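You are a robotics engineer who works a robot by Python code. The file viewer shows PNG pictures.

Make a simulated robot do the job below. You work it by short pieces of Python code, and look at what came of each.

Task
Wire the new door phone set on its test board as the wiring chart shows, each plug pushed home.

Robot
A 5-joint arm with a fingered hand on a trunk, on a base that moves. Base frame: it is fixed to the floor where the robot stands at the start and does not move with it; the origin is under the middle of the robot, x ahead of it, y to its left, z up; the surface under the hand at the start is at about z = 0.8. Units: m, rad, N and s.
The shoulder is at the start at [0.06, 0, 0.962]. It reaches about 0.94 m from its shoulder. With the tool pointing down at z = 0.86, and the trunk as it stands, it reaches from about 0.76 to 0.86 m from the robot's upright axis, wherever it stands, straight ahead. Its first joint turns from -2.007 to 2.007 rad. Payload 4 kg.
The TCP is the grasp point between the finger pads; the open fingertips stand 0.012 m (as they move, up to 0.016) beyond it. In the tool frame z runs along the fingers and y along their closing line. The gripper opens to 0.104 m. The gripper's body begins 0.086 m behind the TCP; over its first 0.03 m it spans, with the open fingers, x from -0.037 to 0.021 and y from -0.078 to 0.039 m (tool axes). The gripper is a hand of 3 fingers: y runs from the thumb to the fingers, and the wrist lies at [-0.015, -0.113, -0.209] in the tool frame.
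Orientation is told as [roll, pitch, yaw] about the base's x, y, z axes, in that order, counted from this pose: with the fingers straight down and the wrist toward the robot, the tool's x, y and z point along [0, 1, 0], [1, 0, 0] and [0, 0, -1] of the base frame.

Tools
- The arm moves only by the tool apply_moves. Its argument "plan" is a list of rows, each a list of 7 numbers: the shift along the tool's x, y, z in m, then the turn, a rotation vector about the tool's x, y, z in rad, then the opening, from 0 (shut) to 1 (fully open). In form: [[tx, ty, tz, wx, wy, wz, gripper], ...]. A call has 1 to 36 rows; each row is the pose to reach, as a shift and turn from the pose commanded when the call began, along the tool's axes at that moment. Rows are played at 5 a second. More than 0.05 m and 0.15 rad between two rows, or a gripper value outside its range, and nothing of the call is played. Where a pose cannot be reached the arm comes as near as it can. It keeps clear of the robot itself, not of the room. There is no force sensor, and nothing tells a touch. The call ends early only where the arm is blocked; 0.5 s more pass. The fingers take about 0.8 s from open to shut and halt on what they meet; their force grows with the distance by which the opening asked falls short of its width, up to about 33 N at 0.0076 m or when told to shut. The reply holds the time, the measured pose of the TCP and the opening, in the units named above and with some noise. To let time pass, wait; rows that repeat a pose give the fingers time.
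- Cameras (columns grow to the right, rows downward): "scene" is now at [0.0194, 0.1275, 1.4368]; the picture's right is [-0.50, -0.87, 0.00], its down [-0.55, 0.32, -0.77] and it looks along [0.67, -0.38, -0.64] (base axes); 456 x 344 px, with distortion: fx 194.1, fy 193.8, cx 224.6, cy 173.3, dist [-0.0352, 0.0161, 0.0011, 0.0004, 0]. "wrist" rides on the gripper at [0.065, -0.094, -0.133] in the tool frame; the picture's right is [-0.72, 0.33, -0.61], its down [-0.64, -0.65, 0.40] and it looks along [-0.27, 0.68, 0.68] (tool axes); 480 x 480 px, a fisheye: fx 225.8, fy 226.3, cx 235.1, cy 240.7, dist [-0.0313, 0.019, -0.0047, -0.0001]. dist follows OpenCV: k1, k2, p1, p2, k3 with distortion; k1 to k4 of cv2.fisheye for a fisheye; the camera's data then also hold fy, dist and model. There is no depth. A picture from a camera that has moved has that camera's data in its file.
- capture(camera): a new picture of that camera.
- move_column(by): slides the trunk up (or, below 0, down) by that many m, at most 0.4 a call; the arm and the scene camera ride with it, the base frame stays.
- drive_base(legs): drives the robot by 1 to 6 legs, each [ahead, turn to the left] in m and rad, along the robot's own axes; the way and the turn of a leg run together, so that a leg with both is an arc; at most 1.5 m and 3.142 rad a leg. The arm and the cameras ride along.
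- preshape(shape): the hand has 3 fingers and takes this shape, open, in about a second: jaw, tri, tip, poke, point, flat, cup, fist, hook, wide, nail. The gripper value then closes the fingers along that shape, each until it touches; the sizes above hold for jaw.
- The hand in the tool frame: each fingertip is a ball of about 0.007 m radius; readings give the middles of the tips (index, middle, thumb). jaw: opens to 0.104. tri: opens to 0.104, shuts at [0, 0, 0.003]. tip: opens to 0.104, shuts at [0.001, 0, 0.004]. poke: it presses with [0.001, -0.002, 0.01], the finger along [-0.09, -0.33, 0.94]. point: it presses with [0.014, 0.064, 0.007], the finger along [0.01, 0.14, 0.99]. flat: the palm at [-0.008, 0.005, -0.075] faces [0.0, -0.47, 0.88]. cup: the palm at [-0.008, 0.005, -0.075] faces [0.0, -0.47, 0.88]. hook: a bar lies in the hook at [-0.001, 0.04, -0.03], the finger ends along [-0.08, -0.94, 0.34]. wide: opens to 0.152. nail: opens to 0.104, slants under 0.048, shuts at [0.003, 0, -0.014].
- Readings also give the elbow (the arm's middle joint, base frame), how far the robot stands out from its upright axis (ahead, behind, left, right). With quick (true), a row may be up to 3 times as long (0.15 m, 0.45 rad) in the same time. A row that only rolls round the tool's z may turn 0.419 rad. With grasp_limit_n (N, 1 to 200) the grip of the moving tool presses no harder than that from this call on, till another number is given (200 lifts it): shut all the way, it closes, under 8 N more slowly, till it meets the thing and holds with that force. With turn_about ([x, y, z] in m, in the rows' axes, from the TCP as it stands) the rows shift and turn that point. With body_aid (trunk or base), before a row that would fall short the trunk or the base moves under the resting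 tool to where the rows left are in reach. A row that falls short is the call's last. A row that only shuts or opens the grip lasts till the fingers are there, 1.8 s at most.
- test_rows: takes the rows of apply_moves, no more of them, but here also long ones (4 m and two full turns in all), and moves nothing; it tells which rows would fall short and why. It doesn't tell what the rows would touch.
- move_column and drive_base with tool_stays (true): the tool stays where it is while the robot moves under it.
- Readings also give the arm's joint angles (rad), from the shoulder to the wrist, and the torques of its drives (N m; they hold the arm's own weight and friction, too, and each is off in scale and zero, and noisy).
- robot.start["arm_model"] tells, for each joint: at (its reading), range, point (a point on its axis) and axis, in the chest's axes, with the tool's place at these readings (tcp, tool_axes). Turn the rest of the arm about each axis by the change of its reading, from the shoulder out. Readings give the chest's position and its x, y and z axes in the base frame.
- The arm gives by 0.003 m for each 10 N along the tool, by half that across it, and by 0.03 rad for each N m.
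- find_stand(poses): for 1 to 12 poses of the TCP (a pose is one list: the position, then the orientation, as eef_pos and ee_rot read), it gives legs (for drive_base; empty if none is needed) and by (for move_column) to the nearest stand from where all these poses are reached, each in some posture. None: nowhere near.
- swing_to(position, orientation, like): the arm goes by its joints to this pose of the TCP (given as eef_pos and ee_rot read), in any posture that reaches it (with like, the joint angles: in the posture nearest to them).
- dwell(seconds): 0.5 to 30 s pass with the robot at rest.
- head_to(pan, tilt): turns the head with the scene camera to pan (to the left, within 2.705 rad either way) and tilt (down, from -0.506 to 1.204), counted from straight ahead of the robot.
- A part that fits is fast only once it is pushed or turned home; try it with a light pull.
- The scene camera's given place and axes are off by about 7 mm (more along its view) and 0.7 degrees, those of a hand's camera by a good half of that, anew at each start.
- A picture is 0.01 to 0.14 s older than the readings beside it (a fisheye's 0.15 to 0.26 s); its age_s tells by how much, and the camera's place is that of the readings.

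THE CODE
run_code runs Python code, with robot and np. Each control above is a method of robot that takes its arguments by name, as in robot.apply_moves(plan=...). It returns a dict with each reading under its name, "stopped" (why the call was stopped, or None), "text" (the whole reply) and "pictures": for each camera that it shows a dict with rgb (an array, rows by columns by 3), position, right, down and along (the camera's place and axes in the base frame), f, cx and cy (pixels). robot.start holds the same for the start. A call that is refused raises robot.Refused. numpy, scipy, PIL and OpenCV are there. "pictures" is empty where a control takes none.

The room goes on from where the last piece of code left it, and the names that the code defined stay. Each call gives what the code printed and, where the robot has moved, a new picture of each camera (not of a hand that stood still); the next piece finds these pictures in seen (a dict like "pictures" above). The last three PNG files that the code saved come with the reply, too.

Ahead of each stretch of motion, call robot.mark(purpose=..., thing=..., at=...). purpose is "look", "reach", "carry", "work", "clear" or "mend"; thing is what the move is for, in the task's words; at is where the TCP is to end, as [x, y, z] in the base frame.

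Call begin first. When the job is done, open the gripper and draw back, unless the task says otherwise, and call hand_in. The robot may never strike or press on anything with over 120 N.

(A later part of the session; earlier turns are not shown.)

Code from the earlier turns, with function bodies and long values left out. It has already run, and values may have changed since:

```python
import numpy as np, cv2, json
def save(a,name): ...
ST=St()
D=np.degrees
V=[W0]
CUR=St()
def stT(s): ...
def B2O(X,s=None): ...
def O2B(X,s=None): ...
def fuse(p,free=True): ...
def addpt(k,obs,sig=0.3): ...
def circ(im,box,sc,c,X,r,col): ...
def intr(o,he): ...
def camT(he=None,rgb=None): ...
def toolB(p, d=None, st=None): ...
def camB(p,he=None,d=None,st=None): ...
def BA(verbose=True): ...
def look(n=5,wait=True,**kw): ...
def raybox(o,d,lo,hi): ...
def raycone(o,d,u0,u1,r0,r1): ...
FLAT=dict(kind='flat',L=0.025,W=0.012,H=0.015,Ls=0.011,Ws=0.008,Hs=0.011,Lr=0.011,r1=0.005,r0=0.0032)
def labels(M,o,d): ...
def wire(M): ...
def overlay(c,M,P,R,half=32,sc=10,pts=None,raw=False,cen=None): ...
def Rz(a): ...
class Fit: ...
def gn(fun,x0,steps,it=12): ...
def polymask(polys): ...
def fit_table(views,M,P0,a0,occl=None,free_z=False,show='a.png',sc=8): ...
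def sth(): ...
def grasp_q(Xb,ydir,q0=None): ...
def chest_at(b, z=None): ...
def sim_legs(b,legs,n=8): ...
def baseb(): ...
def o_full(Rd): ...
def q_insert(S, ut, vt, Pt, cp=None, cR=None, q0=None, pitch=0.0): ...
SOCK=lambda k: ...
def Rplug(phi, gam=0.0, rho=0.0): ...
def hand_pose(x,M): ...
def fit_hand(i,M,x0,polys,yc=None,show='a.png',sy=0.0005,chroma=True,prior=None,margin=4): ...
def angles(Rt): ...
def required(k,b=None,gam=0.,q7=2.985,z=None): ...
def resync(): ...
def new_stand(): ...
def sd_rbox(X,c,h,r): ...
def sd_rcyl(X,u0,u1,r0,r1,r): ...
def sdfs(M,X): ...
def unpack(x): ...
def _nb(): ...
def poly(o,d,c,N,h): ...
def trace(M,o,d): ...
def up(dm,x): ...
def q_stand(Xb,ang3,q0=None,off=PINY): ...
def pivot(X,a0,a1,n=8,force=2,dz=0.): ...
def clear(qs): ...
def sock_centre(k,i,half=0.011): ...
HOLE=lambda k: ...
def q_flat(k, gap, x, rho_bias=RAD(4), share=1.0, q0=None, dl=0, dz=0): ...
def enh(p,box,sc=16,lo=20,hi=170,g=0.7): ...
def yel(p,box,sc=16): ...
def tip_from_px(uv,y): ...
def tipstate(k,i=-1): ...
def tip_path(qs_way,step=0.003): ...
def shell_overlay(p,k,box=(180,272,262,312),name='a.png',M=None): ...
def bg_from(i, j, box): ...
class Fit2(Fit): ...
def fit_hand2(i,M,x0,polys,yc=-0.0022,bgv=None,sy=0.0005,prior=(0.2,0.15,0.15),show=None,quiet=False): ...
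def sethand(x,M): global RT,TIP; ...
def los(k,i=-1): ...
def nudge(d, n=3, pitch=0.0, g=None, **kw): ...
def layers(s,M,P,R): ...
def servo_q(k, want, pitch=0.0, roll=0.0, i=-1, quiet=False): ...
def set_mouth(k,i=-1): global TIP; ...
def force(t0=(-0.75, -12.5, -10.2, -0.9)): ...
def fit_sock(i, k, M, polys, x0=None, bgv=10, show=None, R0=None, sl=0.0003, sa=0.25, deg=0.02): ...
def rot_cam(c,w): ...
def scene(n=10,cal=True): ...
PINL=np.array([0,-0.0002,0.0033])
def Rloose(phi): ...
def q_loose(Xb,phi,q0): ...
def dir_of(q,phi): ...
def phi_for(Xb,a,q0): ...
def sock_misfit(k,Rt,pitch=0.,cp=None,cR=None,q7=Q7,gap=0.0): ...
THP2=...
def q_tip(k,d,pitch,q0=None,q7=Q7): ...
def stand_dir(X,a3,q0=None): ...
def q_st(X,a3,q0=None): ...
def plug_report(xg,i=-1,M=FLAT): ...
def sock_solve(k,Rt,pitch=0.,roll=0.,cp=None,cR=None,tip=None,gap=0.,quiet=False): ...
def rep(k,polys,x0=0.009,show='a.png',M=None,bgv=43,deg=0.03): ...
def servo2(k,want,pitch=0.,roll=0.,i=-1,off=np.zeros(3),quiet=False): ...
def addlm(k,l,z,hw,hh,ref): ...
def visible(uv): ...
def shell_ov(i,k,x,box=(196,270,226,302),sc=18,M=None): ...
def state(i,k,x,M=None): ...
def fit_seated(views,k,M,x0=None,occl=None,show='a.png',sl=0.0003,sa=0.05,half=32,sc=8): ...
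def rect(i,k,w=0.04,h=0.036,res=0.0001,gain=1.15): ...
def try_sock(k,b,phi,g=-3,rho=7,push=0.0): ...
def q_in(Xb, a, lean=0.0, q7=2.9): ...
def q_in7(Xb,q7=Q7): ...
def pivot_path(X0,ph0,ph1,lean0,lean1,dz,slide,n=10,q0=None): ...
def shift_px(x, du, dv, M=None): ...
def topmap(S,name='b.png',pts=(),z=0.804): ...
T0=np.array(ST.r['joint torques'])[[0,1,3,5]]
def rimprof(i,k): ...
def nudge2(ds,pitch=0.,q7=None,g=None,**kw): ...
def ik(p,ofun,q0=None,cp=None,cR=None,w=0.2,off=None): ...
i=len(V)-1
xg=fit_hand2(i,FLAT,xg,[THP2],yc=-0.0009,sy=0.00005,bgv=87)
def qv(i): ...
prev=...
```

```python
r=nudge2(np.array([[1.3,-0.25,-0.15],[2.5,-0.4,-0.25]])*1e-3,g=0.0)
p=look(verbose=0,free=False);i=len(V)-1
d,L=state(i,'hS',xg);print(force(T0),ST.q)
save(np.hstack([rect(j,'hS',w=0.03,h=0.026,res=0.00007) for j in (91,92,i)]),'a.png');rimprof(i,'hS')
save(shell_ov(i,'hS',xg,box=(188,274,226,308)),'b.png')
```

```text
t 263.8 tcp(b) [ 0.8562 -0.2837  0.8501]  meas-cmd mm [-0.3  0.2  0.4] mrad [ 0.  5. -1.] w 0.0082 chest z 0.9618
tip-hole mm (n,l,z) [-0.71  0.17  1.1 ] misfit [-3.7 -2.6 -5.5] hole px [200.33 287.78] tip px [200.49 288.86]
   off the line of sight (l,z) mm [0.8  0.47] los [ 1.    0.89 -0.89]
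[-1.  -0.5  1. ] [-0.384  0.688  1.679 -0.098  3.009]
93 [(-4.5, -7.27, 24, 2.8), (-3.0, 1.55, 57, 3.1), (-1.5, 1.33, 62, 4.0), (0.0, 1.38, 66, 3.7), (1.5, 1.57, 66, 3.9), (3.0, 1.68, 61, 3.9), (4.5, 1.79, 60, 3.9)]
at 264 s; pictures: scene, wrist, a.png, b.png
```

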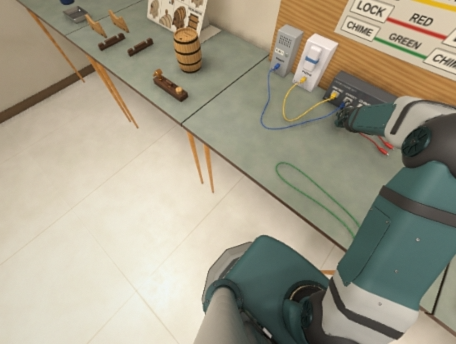

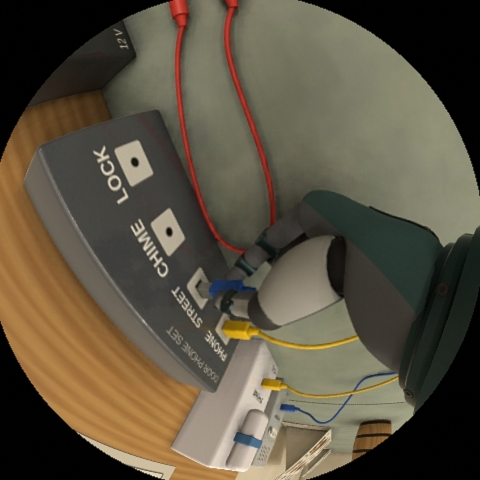

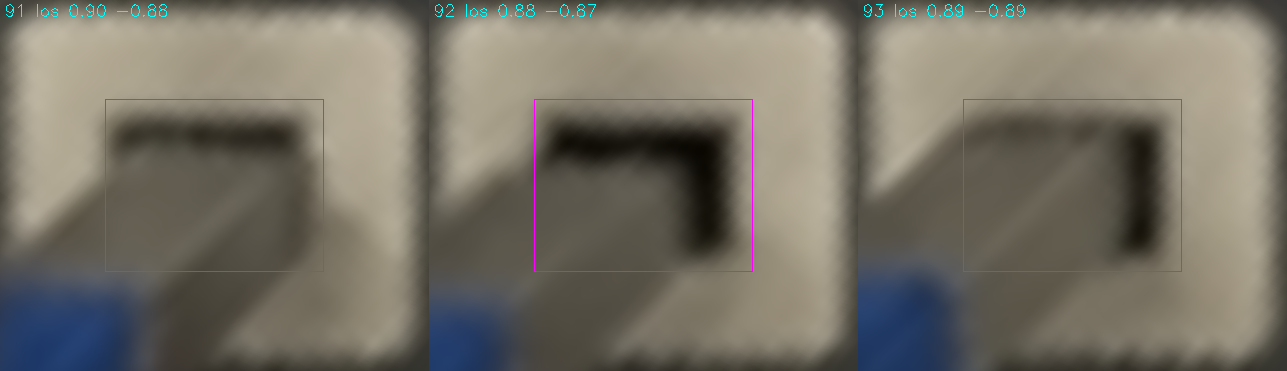

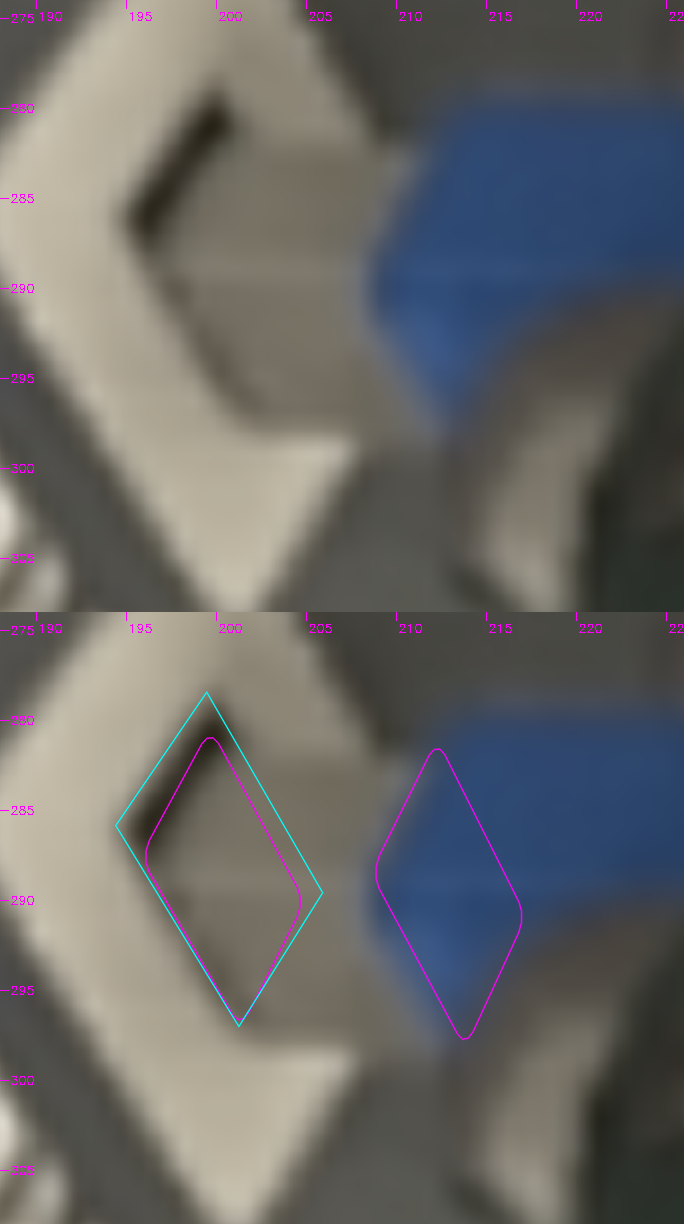

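```python
xg=fit_hand2(i,FLAT,xg,[THP2],yc=-0.0009,sy=0.00005,bgv=87)
d,L=state(i,'hS',xg)
r=nudge2(np.array([[0.0,-0.8,-0.4],[0.5,-1.3,-0.7],[1.5,-1.3,-0.7]])*1e-3,g=0.0)
p=look(verbose=0,free=False);i=len(V)-1
xg=fit_hand2(i,FLAT,xg,[THP2],yc=-0.0009,sy=0.00005,bgv=87)
d,L=state(i,'hS',xg);print(force(T0),ST.q)
save(np.hstack([rect(j,'hS',w=0.03,h=0.026,res=0.00007) for j in (92,93,i)]),'a.png');rimprof(i,'hS')
save(shell_ov(i,'hS',xg,box=(188,274,226,308)),'b.png')
```

```text
v 93 grip mm [-2.1 -0.9  4.3] phi 58.5 gam 4.8 rho 2.2 rms 0.46 tip px [200.54 289.91]
tip-hole mm (n,l,z) [-1.11  0.5   2.01] misfit [-4.8 -4.5 -5.6] hole px [200.33 287.78] tip px [200.54 289.91]
   off the line of sight (l,z) mm [1.48 1.03] los [ 1.    0.89 -0.89]
t 265.3 tcp(b) [ 0.8575 -0.2848  0.8485]  meas-cmd mm [-0.4  0.3 -0.5] mrad [-2.  4.  1.] w 0.0081 chest z 0.9618
v 94 grip mm [-2.1 -0.9  4.3] phi 60.4 gam 3.6 rho 1.7 rms 0.46 tip px [201.29 290.07]
tip-hole mm (n,l,z) [0.18 0.53 0.02] misfit [-5.2 -3.1 -3.8] hole px [201.19 289.6 ] tip px [201.29 290.07]
   off the line of sight (l,z) mm [0.37 0.17] los [ 1.    0.91 -0.89]
[-0.8 -0.5  1.1] [-0.382  0.693  1.676 -0.098  3.007]
94 [(-4.5, 1.3, 47, 1.1), (-3.0, 1.51, 59, 3.5), (-1.5, 1.35, 66, 3.7), (0.0, 1.79, 60, 3.7), (1.5, 1.74, 58, 3.7), (3.0, 1.95, 58, 3.8), (4.5, 1.78, 59, 3.7)]
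at 266 s; pictures: scene, wrist, a.png, b.png
```

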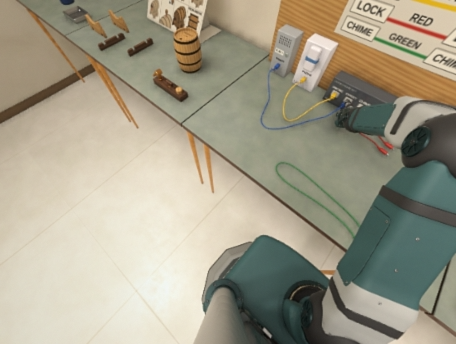

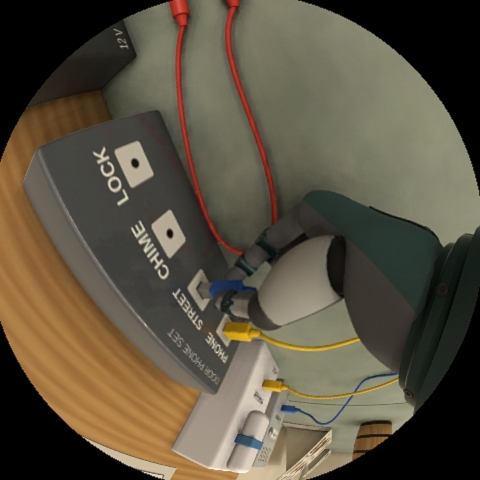

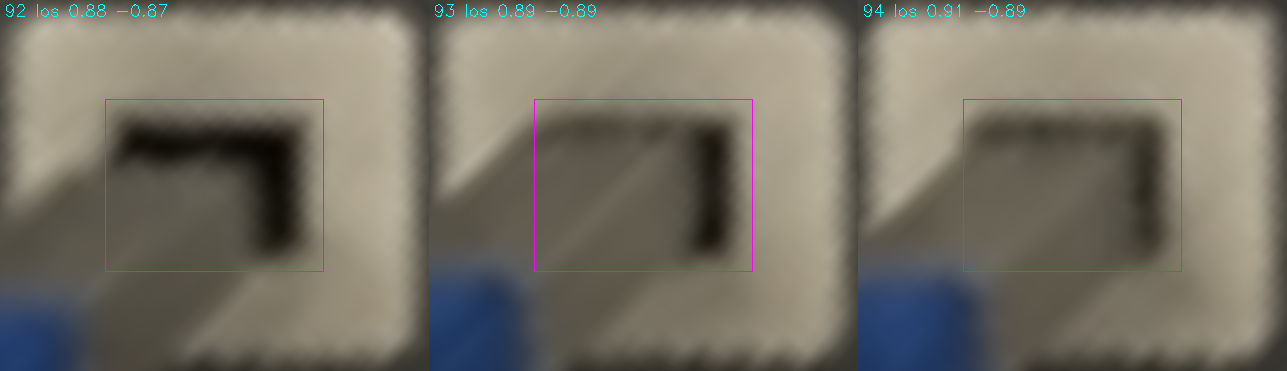

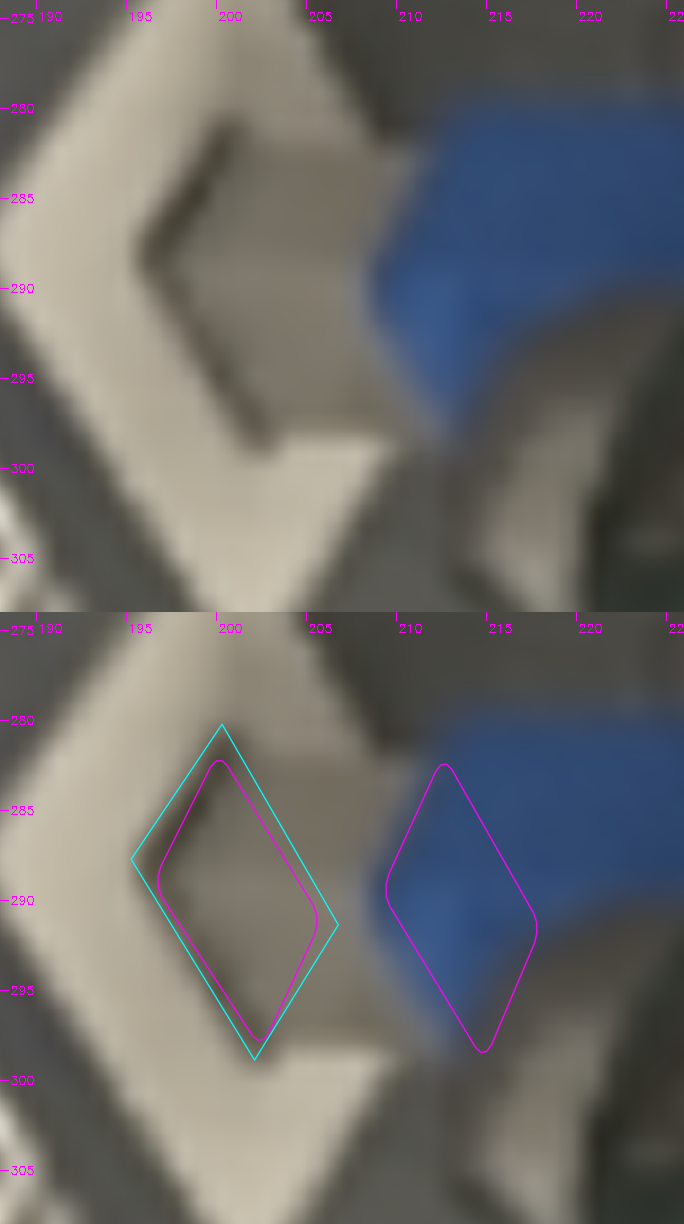

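```python
r=nudge2(np.array([[1.5,-0.15,0.0],[3.0,-0.3,0.05],[5.0,-0.4,0.15]])*1e-3,g=0.0)
p=look(verbose=0,free=False);i=len(V)-1
d,L=state(i,'hS',xg);print(force(T0),ST.q)
xk=fit_sock(i,'hS',FLAT,[THP2],x0=[0.003,0,0,0,0,0],bgv=87,show=None)
save(np.hstack([rect(j,'hS',w=0.03,h=0.026,res=0.00007) for j in (93,94,i)]),'a.png')
save(shell_ov(i,'hS',xg,box=(188,274,226,308)),'b.png')
```

```text
t 266.7 tcp(b) [ 0.8578 -0.2863  0.8487]  meas-cmd mm [-5.1 -0.7 -0.4] mrad [-4.  4.  4.] w 0.0082 chest z 0.9621
tip-hole mm (n,l,z) [ 2.06 -0.57  0.14] misfit [-5.3 -3.2 -3.9] hole px [203.61 290.51] tip px [201.3  290.07]
   off the line of sight (l,z) mm [-2.47  2.  ] los [ 1.    0.92 -0.91]
[ 9.5  2.2 -0.7] [-0.38   0.698  1.665 -0.091  3.005]
v 95 depth -0.1 off l,z [0.2 0.1] roll,pitch(+down),yaw [-5.6 -0.3  0.6] rms 0.47 pinch in plug [-11.9  -0.6   1. ] pinch-hole [-24.   -1.1  -0.5]
at 267 s; pictures: scene, wrist, a.png, b.png
```

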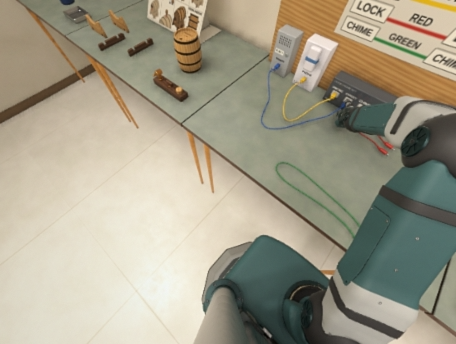

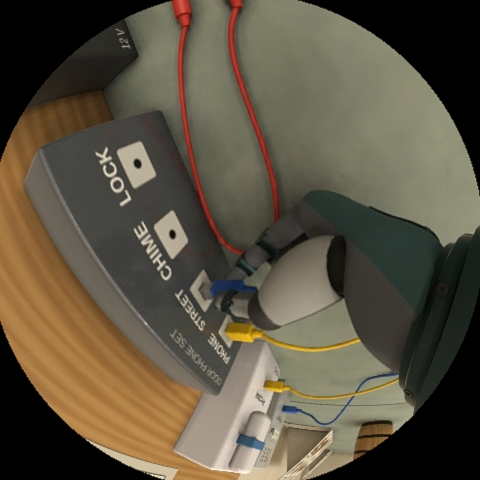

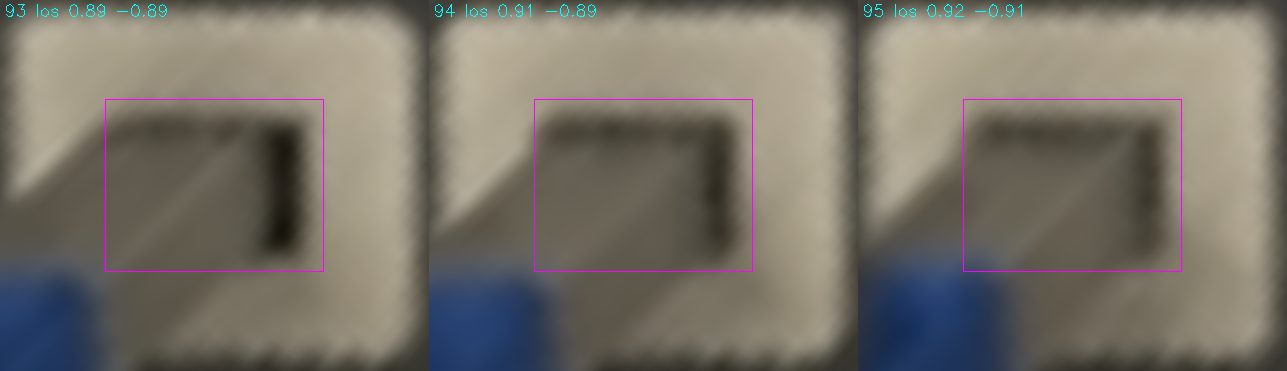

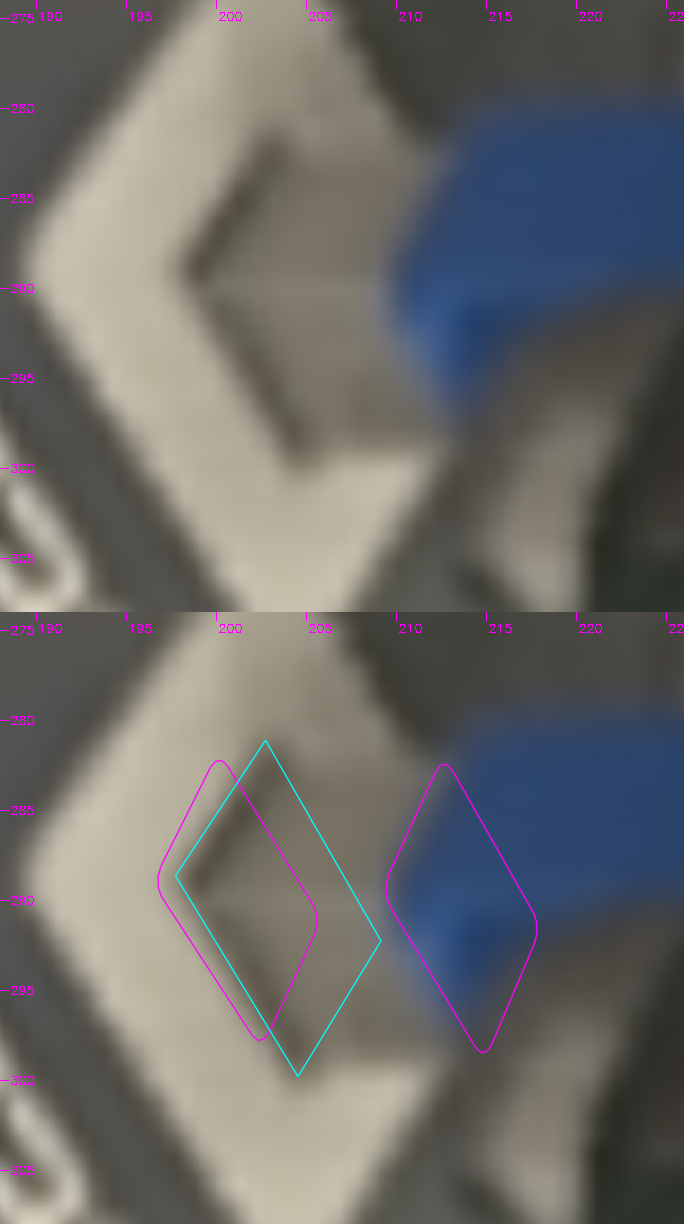

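```python
for j in list(range(69,77))+list(range(84,96)):
    t=V[j]['tips']*1e3;v=t[2]-t[0]
    print(j,'w %.1f'%(V[j]['width']*1e3),'index',t[0].round(1),'thumb',t[2].round(1),'thumb-index',v.round(1),'ang z %.1f x %.1f'%(D(np.arctan2(-v[2],-v[1])),D(np.arctan2(-v[0],-v[1]))))
save(np.vstack([enh(V[j],(190,262,265,322),sc=9,hi=170) for j in (86,87,95)]),'a.png')
```

```text
69 w 9.7 index [ 1.6 10.5  3.7] thumb [  1.9 -12.5   3.8] thumb-index [  0.3 -23.    0.1] ang z -0.2 x -0.7
70 w 10.0 index [ 1.6 10.5  3.7] thumb [  1.9 -12.5   3.8] thumb-index [  0.3 -23.    0.1] ang z -0.2 x -0.7
71 w 15.0 index [ 1.3 13.9  3.8] thumb [  0.9 -15.4   3.2] thumb-index [ -0.4 -29.3  -0.6] ang z 1.2 x 0.8
72 w 12.4 index [ 0.7 10.2  4. ] thumb [  2.2 -13.6   1.5] thumb-index [  1.5 -23.8  -2.5] ang z 6.0 x -3.6
73 w 8.5 index [ 1.3 10.   4.5] thumb [  2.  -14.3   2.9] thumb-index [  0.7 -24.3  -1.6] ang z 3.8 x -1.7
74 w 9.5 index [ 1.3 10.   4.5] thumb [  0.8 -13.2   2.8] thumb-index [ -0.5 -23.2  -1.7] ang z 4.2 x 1.2
75 w 9.7 index [ 1.3 10.   4.5] thumb [  2.  -12.8   1.6] thumb-index [  0.7 -22.8  -2.9] ang z 7.2 x -1.8
76 w 9.7 index [ 1.3 10.   4.5] thumb [  2.  -12.8   1.6] thumb-index [  0.7 -22.8  -2.9] ang z 7.2 x -1.8
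84 w 9.3 index [ 1.1 10.5  4.1] thumb [ -0.6 -12.    3.6] thumb-index [ -1.7 -22.5  -0.5] ang z 1.3 x 4.3
85 w 9.3 index [ 1.1 10.5  4.1] thumb [  0.5 -11.7   2.6] thumb-index [ -0.6 -22.2  -1.5] ang z 3.9 x 1.5
86 w 8.7 index [ 1.8 10.7  4.9] thumb [  1.4 -14.1   2.8] thumb-index [ -0.4 -24.8  -2.1] ang z 4.8 x 0.9
87 w 8.2 index [1.8 9.5 3.4] thumb [  0.6 -12.2   2.8] thumb-index [ -1.2 -21.7  -0.6] ang z 1.6 x 3.2
88 w 8.2 index [1.8 9.5 3.4] thumb [  0.6 -12.2   2.8] thumb-index [ -1.2 -21.7  -0.6] ang z 1.6 x 3.2
89 w 8.2 index [1.8 9.5 3.4] thumb [  0.6 -12.2   2.8] thumb-index [ -1.2 -21.7  -0.6] ang z 1.6 x 3.2
90 w 8.2 index [1.4 9.6 3.2] thumb [  0.6 -12.2   2.8] thumb-index [ -0.8 -21.8  -0.4] ang z 1.1 x 2.1
91 w 8.2 index [1.4 9.6 3.2] thumb [  2.1 -11.8   3.2] thumb-index [  0.7 -21.4   0. ] ang z -0.0 x -1.9
92 w 8.2 index [1.4 9.6 3.2] thumb [  2.1 -11.8   3.2] thumb-index [  0.7 -21.4   0. ] ang z -0.0 x -1.9
93 w 8.1 index [1.4 9.6 3.2] thumb [  0.7 -12.2   2.8] thumb-index [ -0.7 -21.8  -0.4] ang z 1.1 x 1.8
94 w 8.1 index [1.4 9.6 3.2] thumb [  0.7 -12.2   2.8] thumb-index [ -0.7 -21.8  -0.4] ang z 1.1 x 1.8
95 w 8.2 index [1.4 9.6 3.2] thumb [  0.7 -12.2   2.8] thumb-index [ -0.7 -21.8  -0.4] ang z 1.1 x 1.8
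at 267 s; pictures: a.png
```

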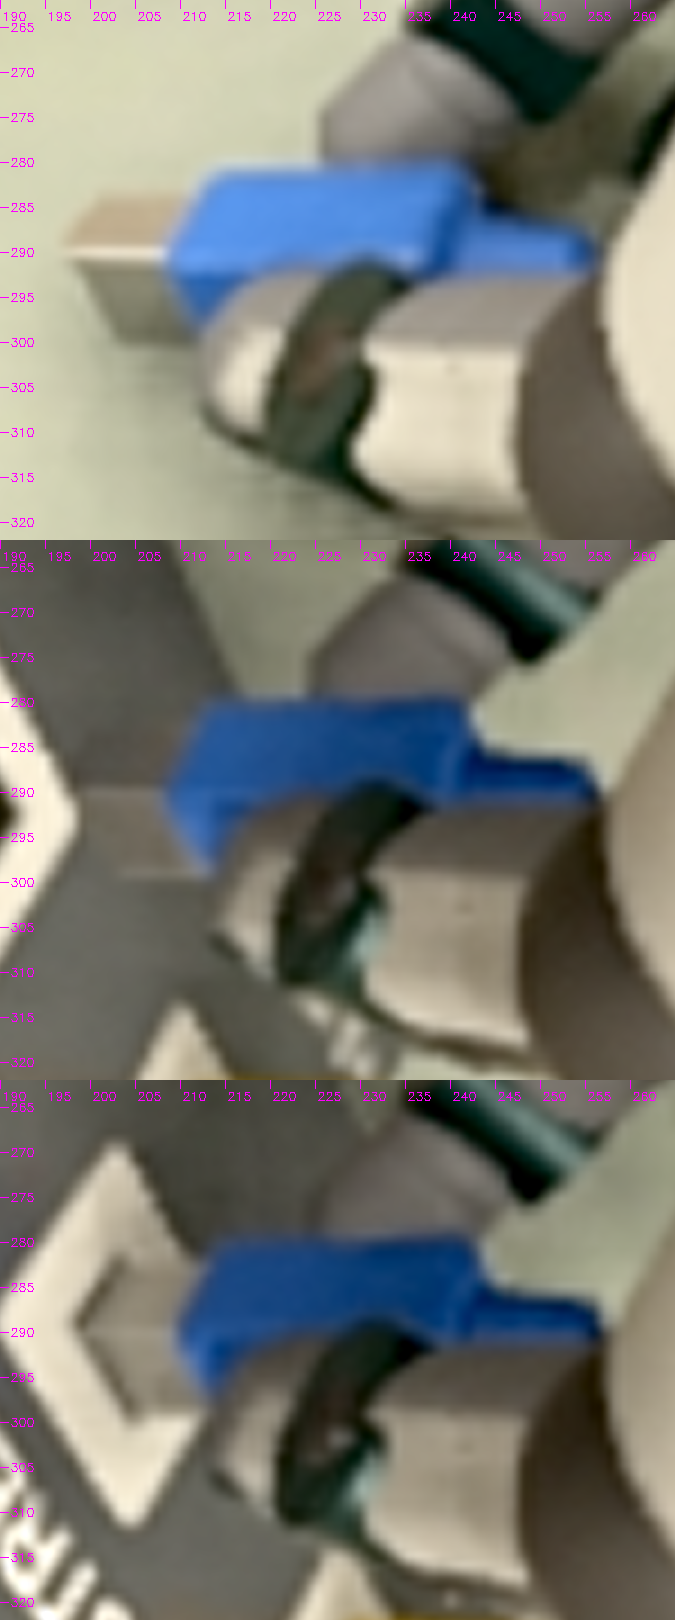

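```python
rimprof(95,'hS');rimprof(75,'street');rimprof(76,'street');rimprof(77,'street')
row1=np.hstack([rect(j,'hS',w=0.024,h=0.02,res=0.00006,gain=1.4) for j in (90,94,95)])
row2=np.hstack([rect(j,'street',w=0.024,h=0.02,res=0.00006,gain=1.4) for j in (75,76,77)])
row3=np.hstack([rect(j,'hP',w=0.024,h=0.02,res=0.00006,gain=1.4) for j in (17,19,20)])
save(np.vstack([row1,row2,row3]),'a.png')
for j in range(12,24):
    tp,tR=toolB(V[j]);print(j,((tp+tR@PINL-HOLE('hP'))*1e3).round(1),V[j]['q'],'cmd-meas',((O2B(V[j]['cp'])-tp)*1e3).round(1) if V[j]['stand']==CUR.stand else '',V[j]['width'])
```

```text
95 [(-4.5, 0.98, 57, 1.2), (-3.0, 0.95, 67, 3.6), (-1.5, 1.58, 66, 3.3), (0.0, 1.68, 62, 3.6), (1.5, 1.86, 60, 3.5), (3.0, 1.8, 58, 3.6), (4.5, 1.76, 60, 3.6)]
75 [(-4.5, -1.67, 48, 0.5), (-3.0, -0.35, 53, 0.5), (-1.5, 2.02, 52, 3.6), (0.0, 2.15, 49, 3.4), (1.5, 1.81, 57, 3.3), (3.0, 2.05, 58, 3.1), (4.5, 2.43, 46, 3.1)]
76 [(-4.5, -4.56, 45, 0.5), (-3.0, -0.45, 62, 0.5), (-1.5, 0.92, 79, 4.0), (0.0, 1.08, 72, 3.4), (1.5, 1.16, 71, 4.0), (3.0, 1.46, 68, 3.9), (4.5, 1.75, 67, 3.6)]
77 [(-4.5, -3.19, 47, 0.5), (-3.0, -0.09, 64, 0.5), (-1.5, 1.1, 70, 2.9), (0.0, 1.04, 70, 2.7), (1.5, 1.26, 74, 2.8), (3.0, 1.22, 77, 3.1), (4.5, 0.8, 81, 3.0)]
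12 [-41.2  -3.4  -2.7] [-4.560e-01  7.030e-01  1.618e+00  2.000e-03  2.997e+00] cmd-meas [ 1.2 -0.  -0.6] 0.007
13 [-30.   -2.7  -2.6] [-0.45   0.73   1.534  0.112  2.997] cmd-meas [ 0.7 -0.7  0. ] 0.0069
14 [-27.9  -2.2  -2.2] [-0.45   0.737  1.517  0.129  2.993] cmd-meas [ 1.8  0.4 -0.6] 0.0073
15 [-27.3  -1.2  -1.7] [-0.45   0.738  1.51   0.138  2.993] cmd-meas [ 4.2 -1.1 -0.2] 0.0067
16 [-30.4  -2.2  -5.3] [-0.452  0.744  1.632 -0.161  2.997] cmd-meas [ 0.5  0.1 -0.5] 0.0064
17 [-26.6  -1.1  -3.9] [-0.45   0.75   1.613 -0.147  2.997] cmd-meas [ 1.7  0.4 -1. ] 0.0054
18 [-24.7  -1.9  -3.2] [-0.449  0.747  1.573 -0.044  2.995] cmd-meas [ 3.6  0.1 -0.1] 0.0054
19 [-22.2  -4.5  -2.9] [-0.443  0.75   1.546  0.01   2.997] cmd-meas [7.1 0.3 0.4] 0.0062
20 [-45.2  -2.4   4.4] [-0.461  0.684  1.639 -0.012  2.998] cmd-meas [0.  0.5 0.1] 0.0078
21 [-28.8  -5.8  -0.4] [-0.442  0.728  1.607 -0.068  2.899] cmd-meas [-0.3 -0.1  0.6] 0.0054
22 [-29.1  -4.8  -2.2] [-0.447  0.742  1.644 -0.195  2.995] cmd-meas [ 0.  -0.  -0.1] 0.0087
23 [-26.1  -3.8  -4.4] [-0.447  0.752  1.63  -0.192  2.995] cmd-meas [ 0.2 -0.8 -0.1] 0.0072
at 267 s; pictures: a.png
```

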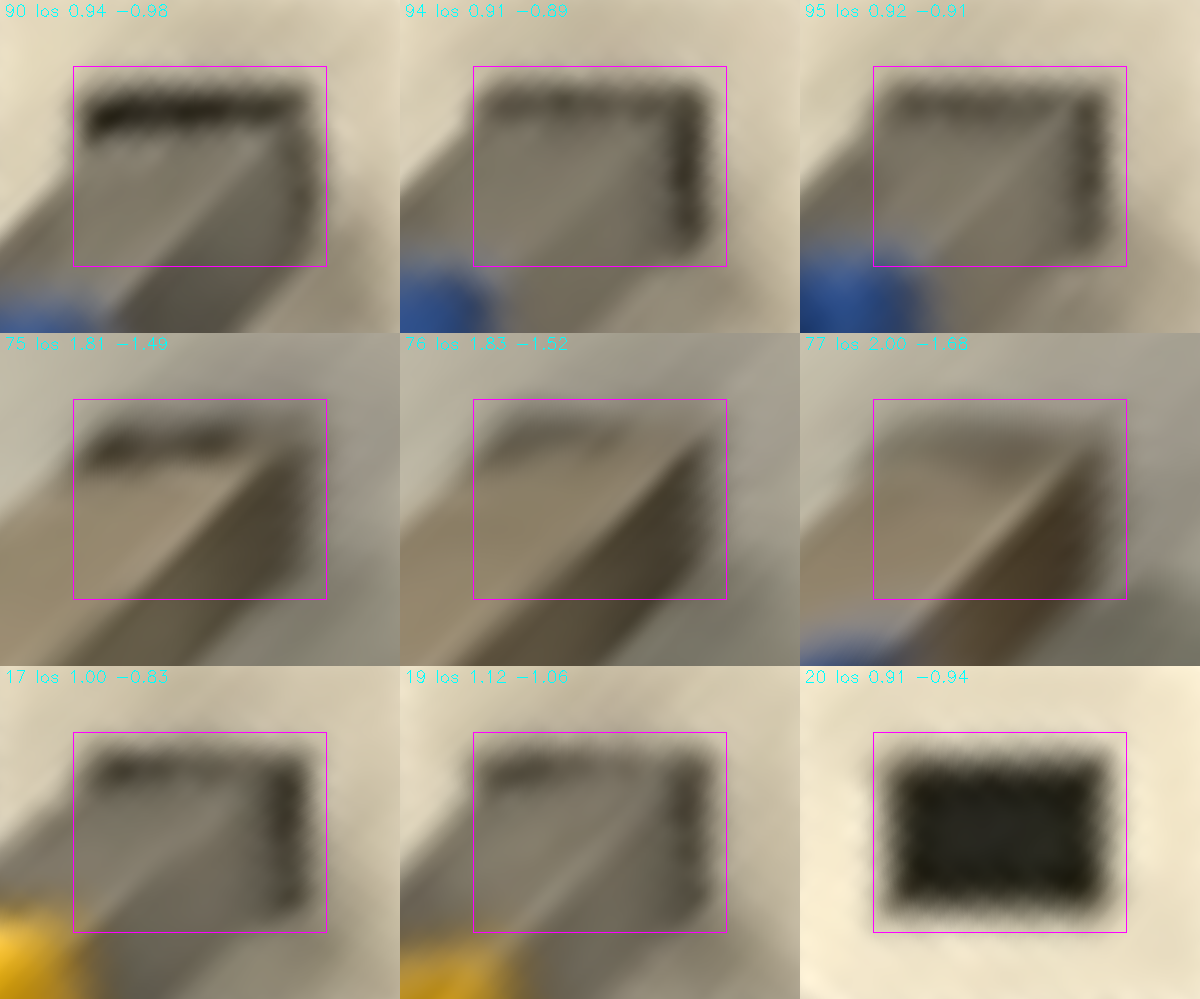

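```python
import linecache
ks=sorted([k for k in linecache.cache if k.startswith('code')],key=lambda s:int(s[4:]))
print(len(ks),ks[-1])
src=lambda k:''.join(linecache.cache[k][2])
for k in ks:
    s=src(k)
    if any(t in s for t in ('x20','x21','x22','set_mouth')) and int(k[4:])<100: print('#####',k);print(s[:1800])
```

```text
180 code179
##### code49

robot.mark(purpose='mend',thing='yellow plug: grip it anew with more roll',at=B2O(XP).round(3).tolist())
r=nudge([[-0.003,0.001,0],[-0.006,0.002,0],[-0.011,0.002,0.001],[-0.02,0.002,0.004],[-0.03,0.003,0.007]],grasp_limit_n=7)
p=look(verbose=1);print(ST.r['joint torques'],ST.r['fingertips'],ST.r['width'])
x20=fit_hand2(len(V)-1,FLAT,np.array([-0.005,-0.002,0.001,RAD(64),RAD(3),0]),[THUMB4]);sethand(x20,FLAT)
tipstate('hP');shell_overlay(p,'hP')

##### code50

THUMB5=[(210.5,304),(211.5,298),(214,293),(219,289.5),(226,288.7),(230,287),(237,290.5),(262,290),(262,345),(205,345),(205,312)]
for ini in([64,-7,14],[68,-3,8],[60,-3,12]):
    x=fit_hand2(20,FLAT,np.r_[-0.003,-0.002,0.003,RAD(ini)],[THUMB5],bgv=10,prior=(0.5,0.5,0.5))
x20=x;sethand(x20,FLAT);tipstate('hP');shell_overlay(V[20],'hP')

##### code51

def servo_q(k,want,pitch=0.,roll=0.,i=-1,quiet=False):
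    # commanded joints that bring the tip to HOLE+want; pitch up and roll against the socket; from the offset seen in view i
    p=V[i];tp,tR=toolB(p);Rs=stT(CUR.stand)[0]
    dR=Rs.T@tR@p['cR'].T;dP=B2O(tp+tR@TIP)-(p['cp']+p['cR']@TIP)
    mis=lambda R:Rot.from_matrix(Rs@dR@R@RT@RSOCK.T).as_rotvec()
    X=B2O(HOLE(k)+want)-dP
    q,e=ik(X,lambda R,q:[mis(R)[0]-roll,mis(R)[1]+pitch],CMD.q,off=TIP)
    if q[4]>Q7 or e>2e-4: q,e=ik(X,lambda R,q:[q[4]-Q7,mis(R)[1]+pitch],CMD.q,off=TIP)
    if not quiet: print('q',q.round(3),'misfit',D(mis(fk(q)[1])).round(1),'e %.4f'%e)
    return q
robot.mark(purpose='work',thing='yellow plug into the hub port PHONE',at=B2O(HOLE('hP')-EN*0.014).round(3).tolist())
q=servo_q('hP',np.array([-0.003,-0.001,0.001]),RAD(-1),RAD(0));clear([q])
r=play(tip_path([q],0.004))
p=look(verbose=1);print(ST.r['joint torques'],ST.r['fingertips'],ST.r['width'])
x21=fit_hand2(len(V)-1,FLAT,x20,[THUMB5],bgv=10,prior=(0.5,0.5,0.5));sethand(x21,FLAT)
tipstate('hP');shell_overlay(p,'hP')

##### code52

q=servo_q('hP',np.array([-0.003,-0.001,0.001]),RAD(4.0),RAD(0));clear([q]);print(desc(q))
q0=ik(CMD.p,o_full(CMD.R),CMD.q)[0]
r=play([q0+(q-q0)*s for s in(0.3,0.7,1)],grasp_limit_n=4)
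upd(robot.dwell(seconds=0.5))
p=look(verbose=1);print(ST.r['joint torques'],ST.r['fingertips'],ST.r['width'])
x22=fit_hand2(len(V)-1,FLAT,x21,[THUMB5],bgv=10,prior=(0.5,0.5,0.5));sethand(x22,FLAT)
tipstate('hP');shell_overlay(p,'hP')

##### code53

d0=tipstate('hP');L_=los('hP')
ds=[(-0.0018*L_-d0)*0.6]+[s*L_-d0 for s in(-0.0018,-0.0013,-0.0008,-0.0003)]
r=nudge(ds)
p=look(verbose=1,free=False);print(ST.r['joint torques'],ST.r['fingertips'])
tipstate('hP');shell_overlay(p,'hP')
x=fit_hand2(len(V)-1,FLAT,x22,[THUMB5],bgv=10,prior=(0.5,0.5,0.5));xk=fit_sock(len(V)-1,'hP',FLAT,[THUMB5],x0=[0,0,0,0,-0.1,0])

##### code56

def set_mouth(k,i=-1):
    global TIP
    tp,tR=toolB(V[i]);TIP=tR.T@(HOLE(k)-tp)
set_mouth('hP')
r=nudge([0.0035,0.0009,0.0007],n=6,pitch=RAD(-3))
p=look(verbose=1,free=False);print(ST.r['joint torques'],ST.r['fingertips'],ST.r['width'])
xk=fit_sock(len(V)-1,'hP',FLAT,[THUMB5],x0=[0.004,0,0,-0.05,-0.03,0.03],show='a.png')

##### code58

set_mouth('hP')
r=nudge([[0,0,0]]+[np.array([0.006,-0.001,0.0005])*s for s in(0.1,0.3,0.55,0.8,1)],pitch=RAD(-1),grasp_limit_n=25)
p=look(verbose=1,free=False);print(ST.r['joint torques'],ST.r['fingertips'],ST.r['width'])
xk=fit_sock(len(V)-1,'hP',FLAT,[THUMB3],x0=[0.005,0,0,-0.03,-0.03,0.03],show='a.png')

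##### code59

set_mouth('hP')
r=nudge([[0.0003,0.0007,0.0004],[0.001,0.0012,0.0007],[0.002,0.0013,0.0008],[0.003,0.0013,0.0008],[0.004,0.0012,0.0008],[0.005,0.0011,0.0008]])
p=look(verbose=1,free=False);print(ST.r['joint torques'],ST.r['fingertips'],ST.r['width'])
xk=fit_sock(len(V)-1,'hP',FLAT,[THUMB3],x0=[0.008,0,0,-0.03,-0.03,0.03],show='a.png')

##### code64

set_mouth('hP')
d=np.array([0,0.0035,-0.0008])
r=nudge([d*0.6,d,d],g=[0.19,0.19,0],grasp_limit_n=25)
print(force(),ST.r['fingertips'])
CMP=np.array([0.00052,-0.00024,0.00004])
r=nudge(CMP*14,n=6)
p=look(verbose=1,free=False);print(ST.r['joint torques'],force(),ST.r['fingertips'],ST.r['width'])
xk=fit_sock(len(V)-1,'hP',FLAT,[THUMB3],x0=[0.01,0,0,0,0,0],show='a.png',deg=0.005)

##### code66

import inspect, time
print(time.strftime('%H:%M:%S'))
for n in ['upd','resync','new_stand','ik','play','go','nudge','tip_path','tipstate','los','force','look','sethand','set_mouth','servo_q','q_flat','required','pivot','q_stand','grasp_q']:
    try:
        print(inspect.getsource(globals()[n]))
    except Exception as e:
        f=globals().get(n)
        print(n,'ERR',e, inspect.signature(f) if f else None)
at 267 s; pictures: none, as the robot has not moved
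```

```python
set_mouth('hS')
r=nudge2(np.array([[-2.5,0.1,0.0],[-4.2,0.2,0.05]])*1e-3,g=0.0)
r=nudge2(np.array([[0,0,0],[-0.2,0,0.05],[-0.4,0,0.1]])*1e-3,pitch=np.radians(2.5),g=0.0,grasp_limit_n=4)
p=look(verbose=0,free=False);i=len(V)-1
print(force(T0),ST.q,ST.r['fingertips'])
xg=fit_hand2(i,FLAT,xg,[THP2],yc=-0.0009,sy=0.0002,bgv=87);d,L=state(i,'hS',xg)
xk=fit_sock(i,'hS',FLAT,[THP2],x0=[0.0,0,0,0,0,0],bgv=87,show=None);rimprof(i,'hS')
save(np.hstack([rect(j,'hS',w=0.024,h=0.02,res=0.00006,gain=1.4) for j in (94,95,i)]),'a.png')
save(np.vstack([enh(V[j],(190,262,265,322),sc=9,hi=170) for j in (95,i)]),'b.png')
```

```text
t 267.7 tcp(b) [ 0.8581 -0.2847  0.849 ]  meas-cmd mm [-0.6  0.6 -0.2] mrad [-4.  2. -1.] w 0.0081 chest z 0.9624
t 268.8 tcp(b) [ 0.8572 -0.2843  0.8473]  meas-cmd mm [-1.2  1.  -0.7] mrad [-1.  1.  3.] w 0.0099 chest z 0.9624
[ 0.9 -0.2  0.5] [-0.38   0.702  1.7   -0.182  3.005] [[0.0006, 0.0114, 0.0051], [-0.0078, -0.0034, -0.056], [0.0007, -0.0122, 0.0028]]
v 96 grip mm [-2.1 -0.9  4. ] phi 61.7 gam 3.3 rho 2.1 rms 0.49 tip px [201.89 290.27]
tip-hole mm (n,l,z) [0.24 0.38 0.01] misfit [-3.7 -5.5 -2.6] hole px [201.92 289.96] tip px [201.89 290.27]
   off the line of sight (l,z) mm [0.17 0.2 ] los [ 1.    0.89 -0.8 ]
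v 96 depth -0.3 off l,z [0.2 0.2] roll,pitch(+down),yaw [-2.4 -4.1 -1.2] rms 0.56 pinch in plug [-13.2   0.    1.3] pinch-hole [-25.5  -0.6  -1.6]
96 [(-4.5, 1.69, 54, 0.5), (-3.0, 1.45, 60, 3.6), (-1.5, 2.14, 52, 3.7), (0.0, 1.89, 58, 3.9), (1.5, 1.86, 60, 3.8), (3.0, 1.67, 67, 3.7), (4.5, 1.78, 64, 3.7)]
at 269 s; pictures: scene, wrist, a.png, b.png
```

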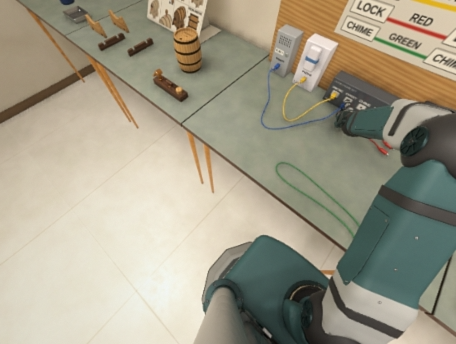

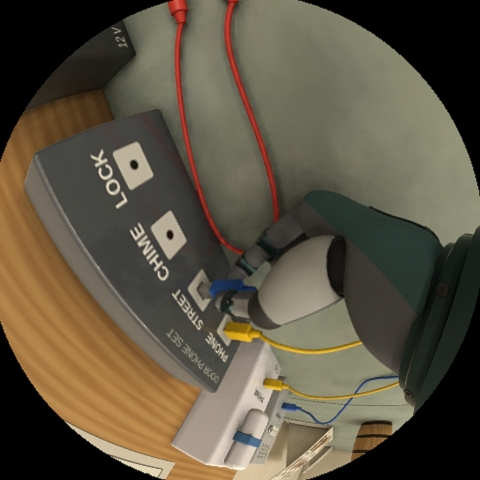

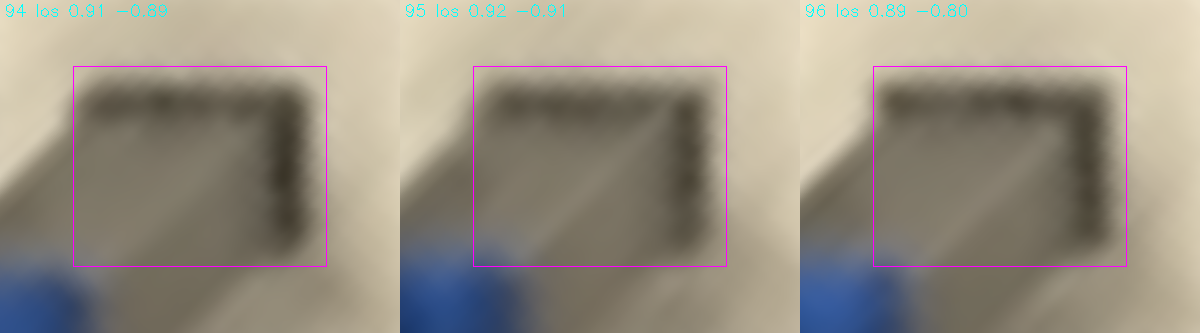

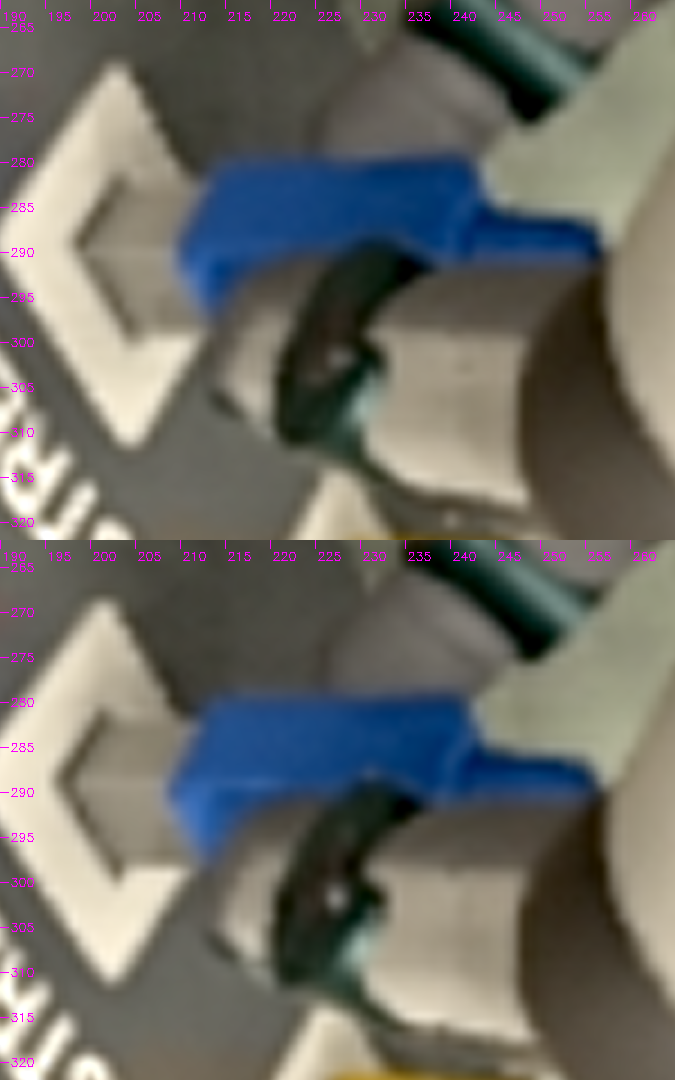

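```python
r=nudge2(np.array([[0.8,-0.1,0.0],[1.6,-0.2,0.05],[2.5,-0.3,0.1]])*1e-3,g=0.0)
p=look(verbose=0,free=False);i=len(V)-1
print(force(T0),ST.q)
d,L=state(i,'hS',xg)
xk=fit_sock(i,'hS',FLAT,[THP2],x0=[0.001,0,0,0,0,0],bgv=87,show=None);rimprof(i,'hS')
save(np.hstack([rect(j,'hS',w=0.03,h=0.026,res=0.00007,gain=1.4) for j in (95,96,i)]),'a.png')
save(np.vstack([enh(V[j],(190,262,265,322),sc=9,hi=170) for j in (96,i)]),'b.png')
```

```text
t 270.2 tcp(b) [ 0.8596 -0.2854  0.8471]  meas-cmd mm [-1.4  0.2 -1. ] mrad [-4.  0. -0.] w 0.0071 chest z 0.9624
[4.7 0.5 0.3] [-0.38   0.705  1.693 -0.176  3.005]
tip-hole mm (n,l,z) [1.8  0.11 0.24] misfit [-3.8 -5.3 -2.7] hole px [203.63 290.11] tip px [201.89 290.27]
   off the line of sight (l,z) mm [-1.52  1.7 ] los [ 1.    0.9  -0.81]
v 97 depth -0.4 off l,z [0.1 0.1] roll,pitch(+down),yaw [-2.4 -1.8  1.1] rms 0.49 pinch in plug [-11.7  -0.7   0.5] pinch-hole [-24.   -0.9  -1.3]
97 [(-4.5, 1.49, 52, 3.5), (-3.0, 1.21, 65, 3.7), (-1.5, 1.74, 62, 3.7), (0.0, 2.01, 53, 3.8), (1.5, 1.8, 59, 3.6), (3.0, 1.94, 60, 3.7), (4.5, 1.72, 65, 3.7)]
at 271 s; pictures: scene, wrist, a.png, b.png
```

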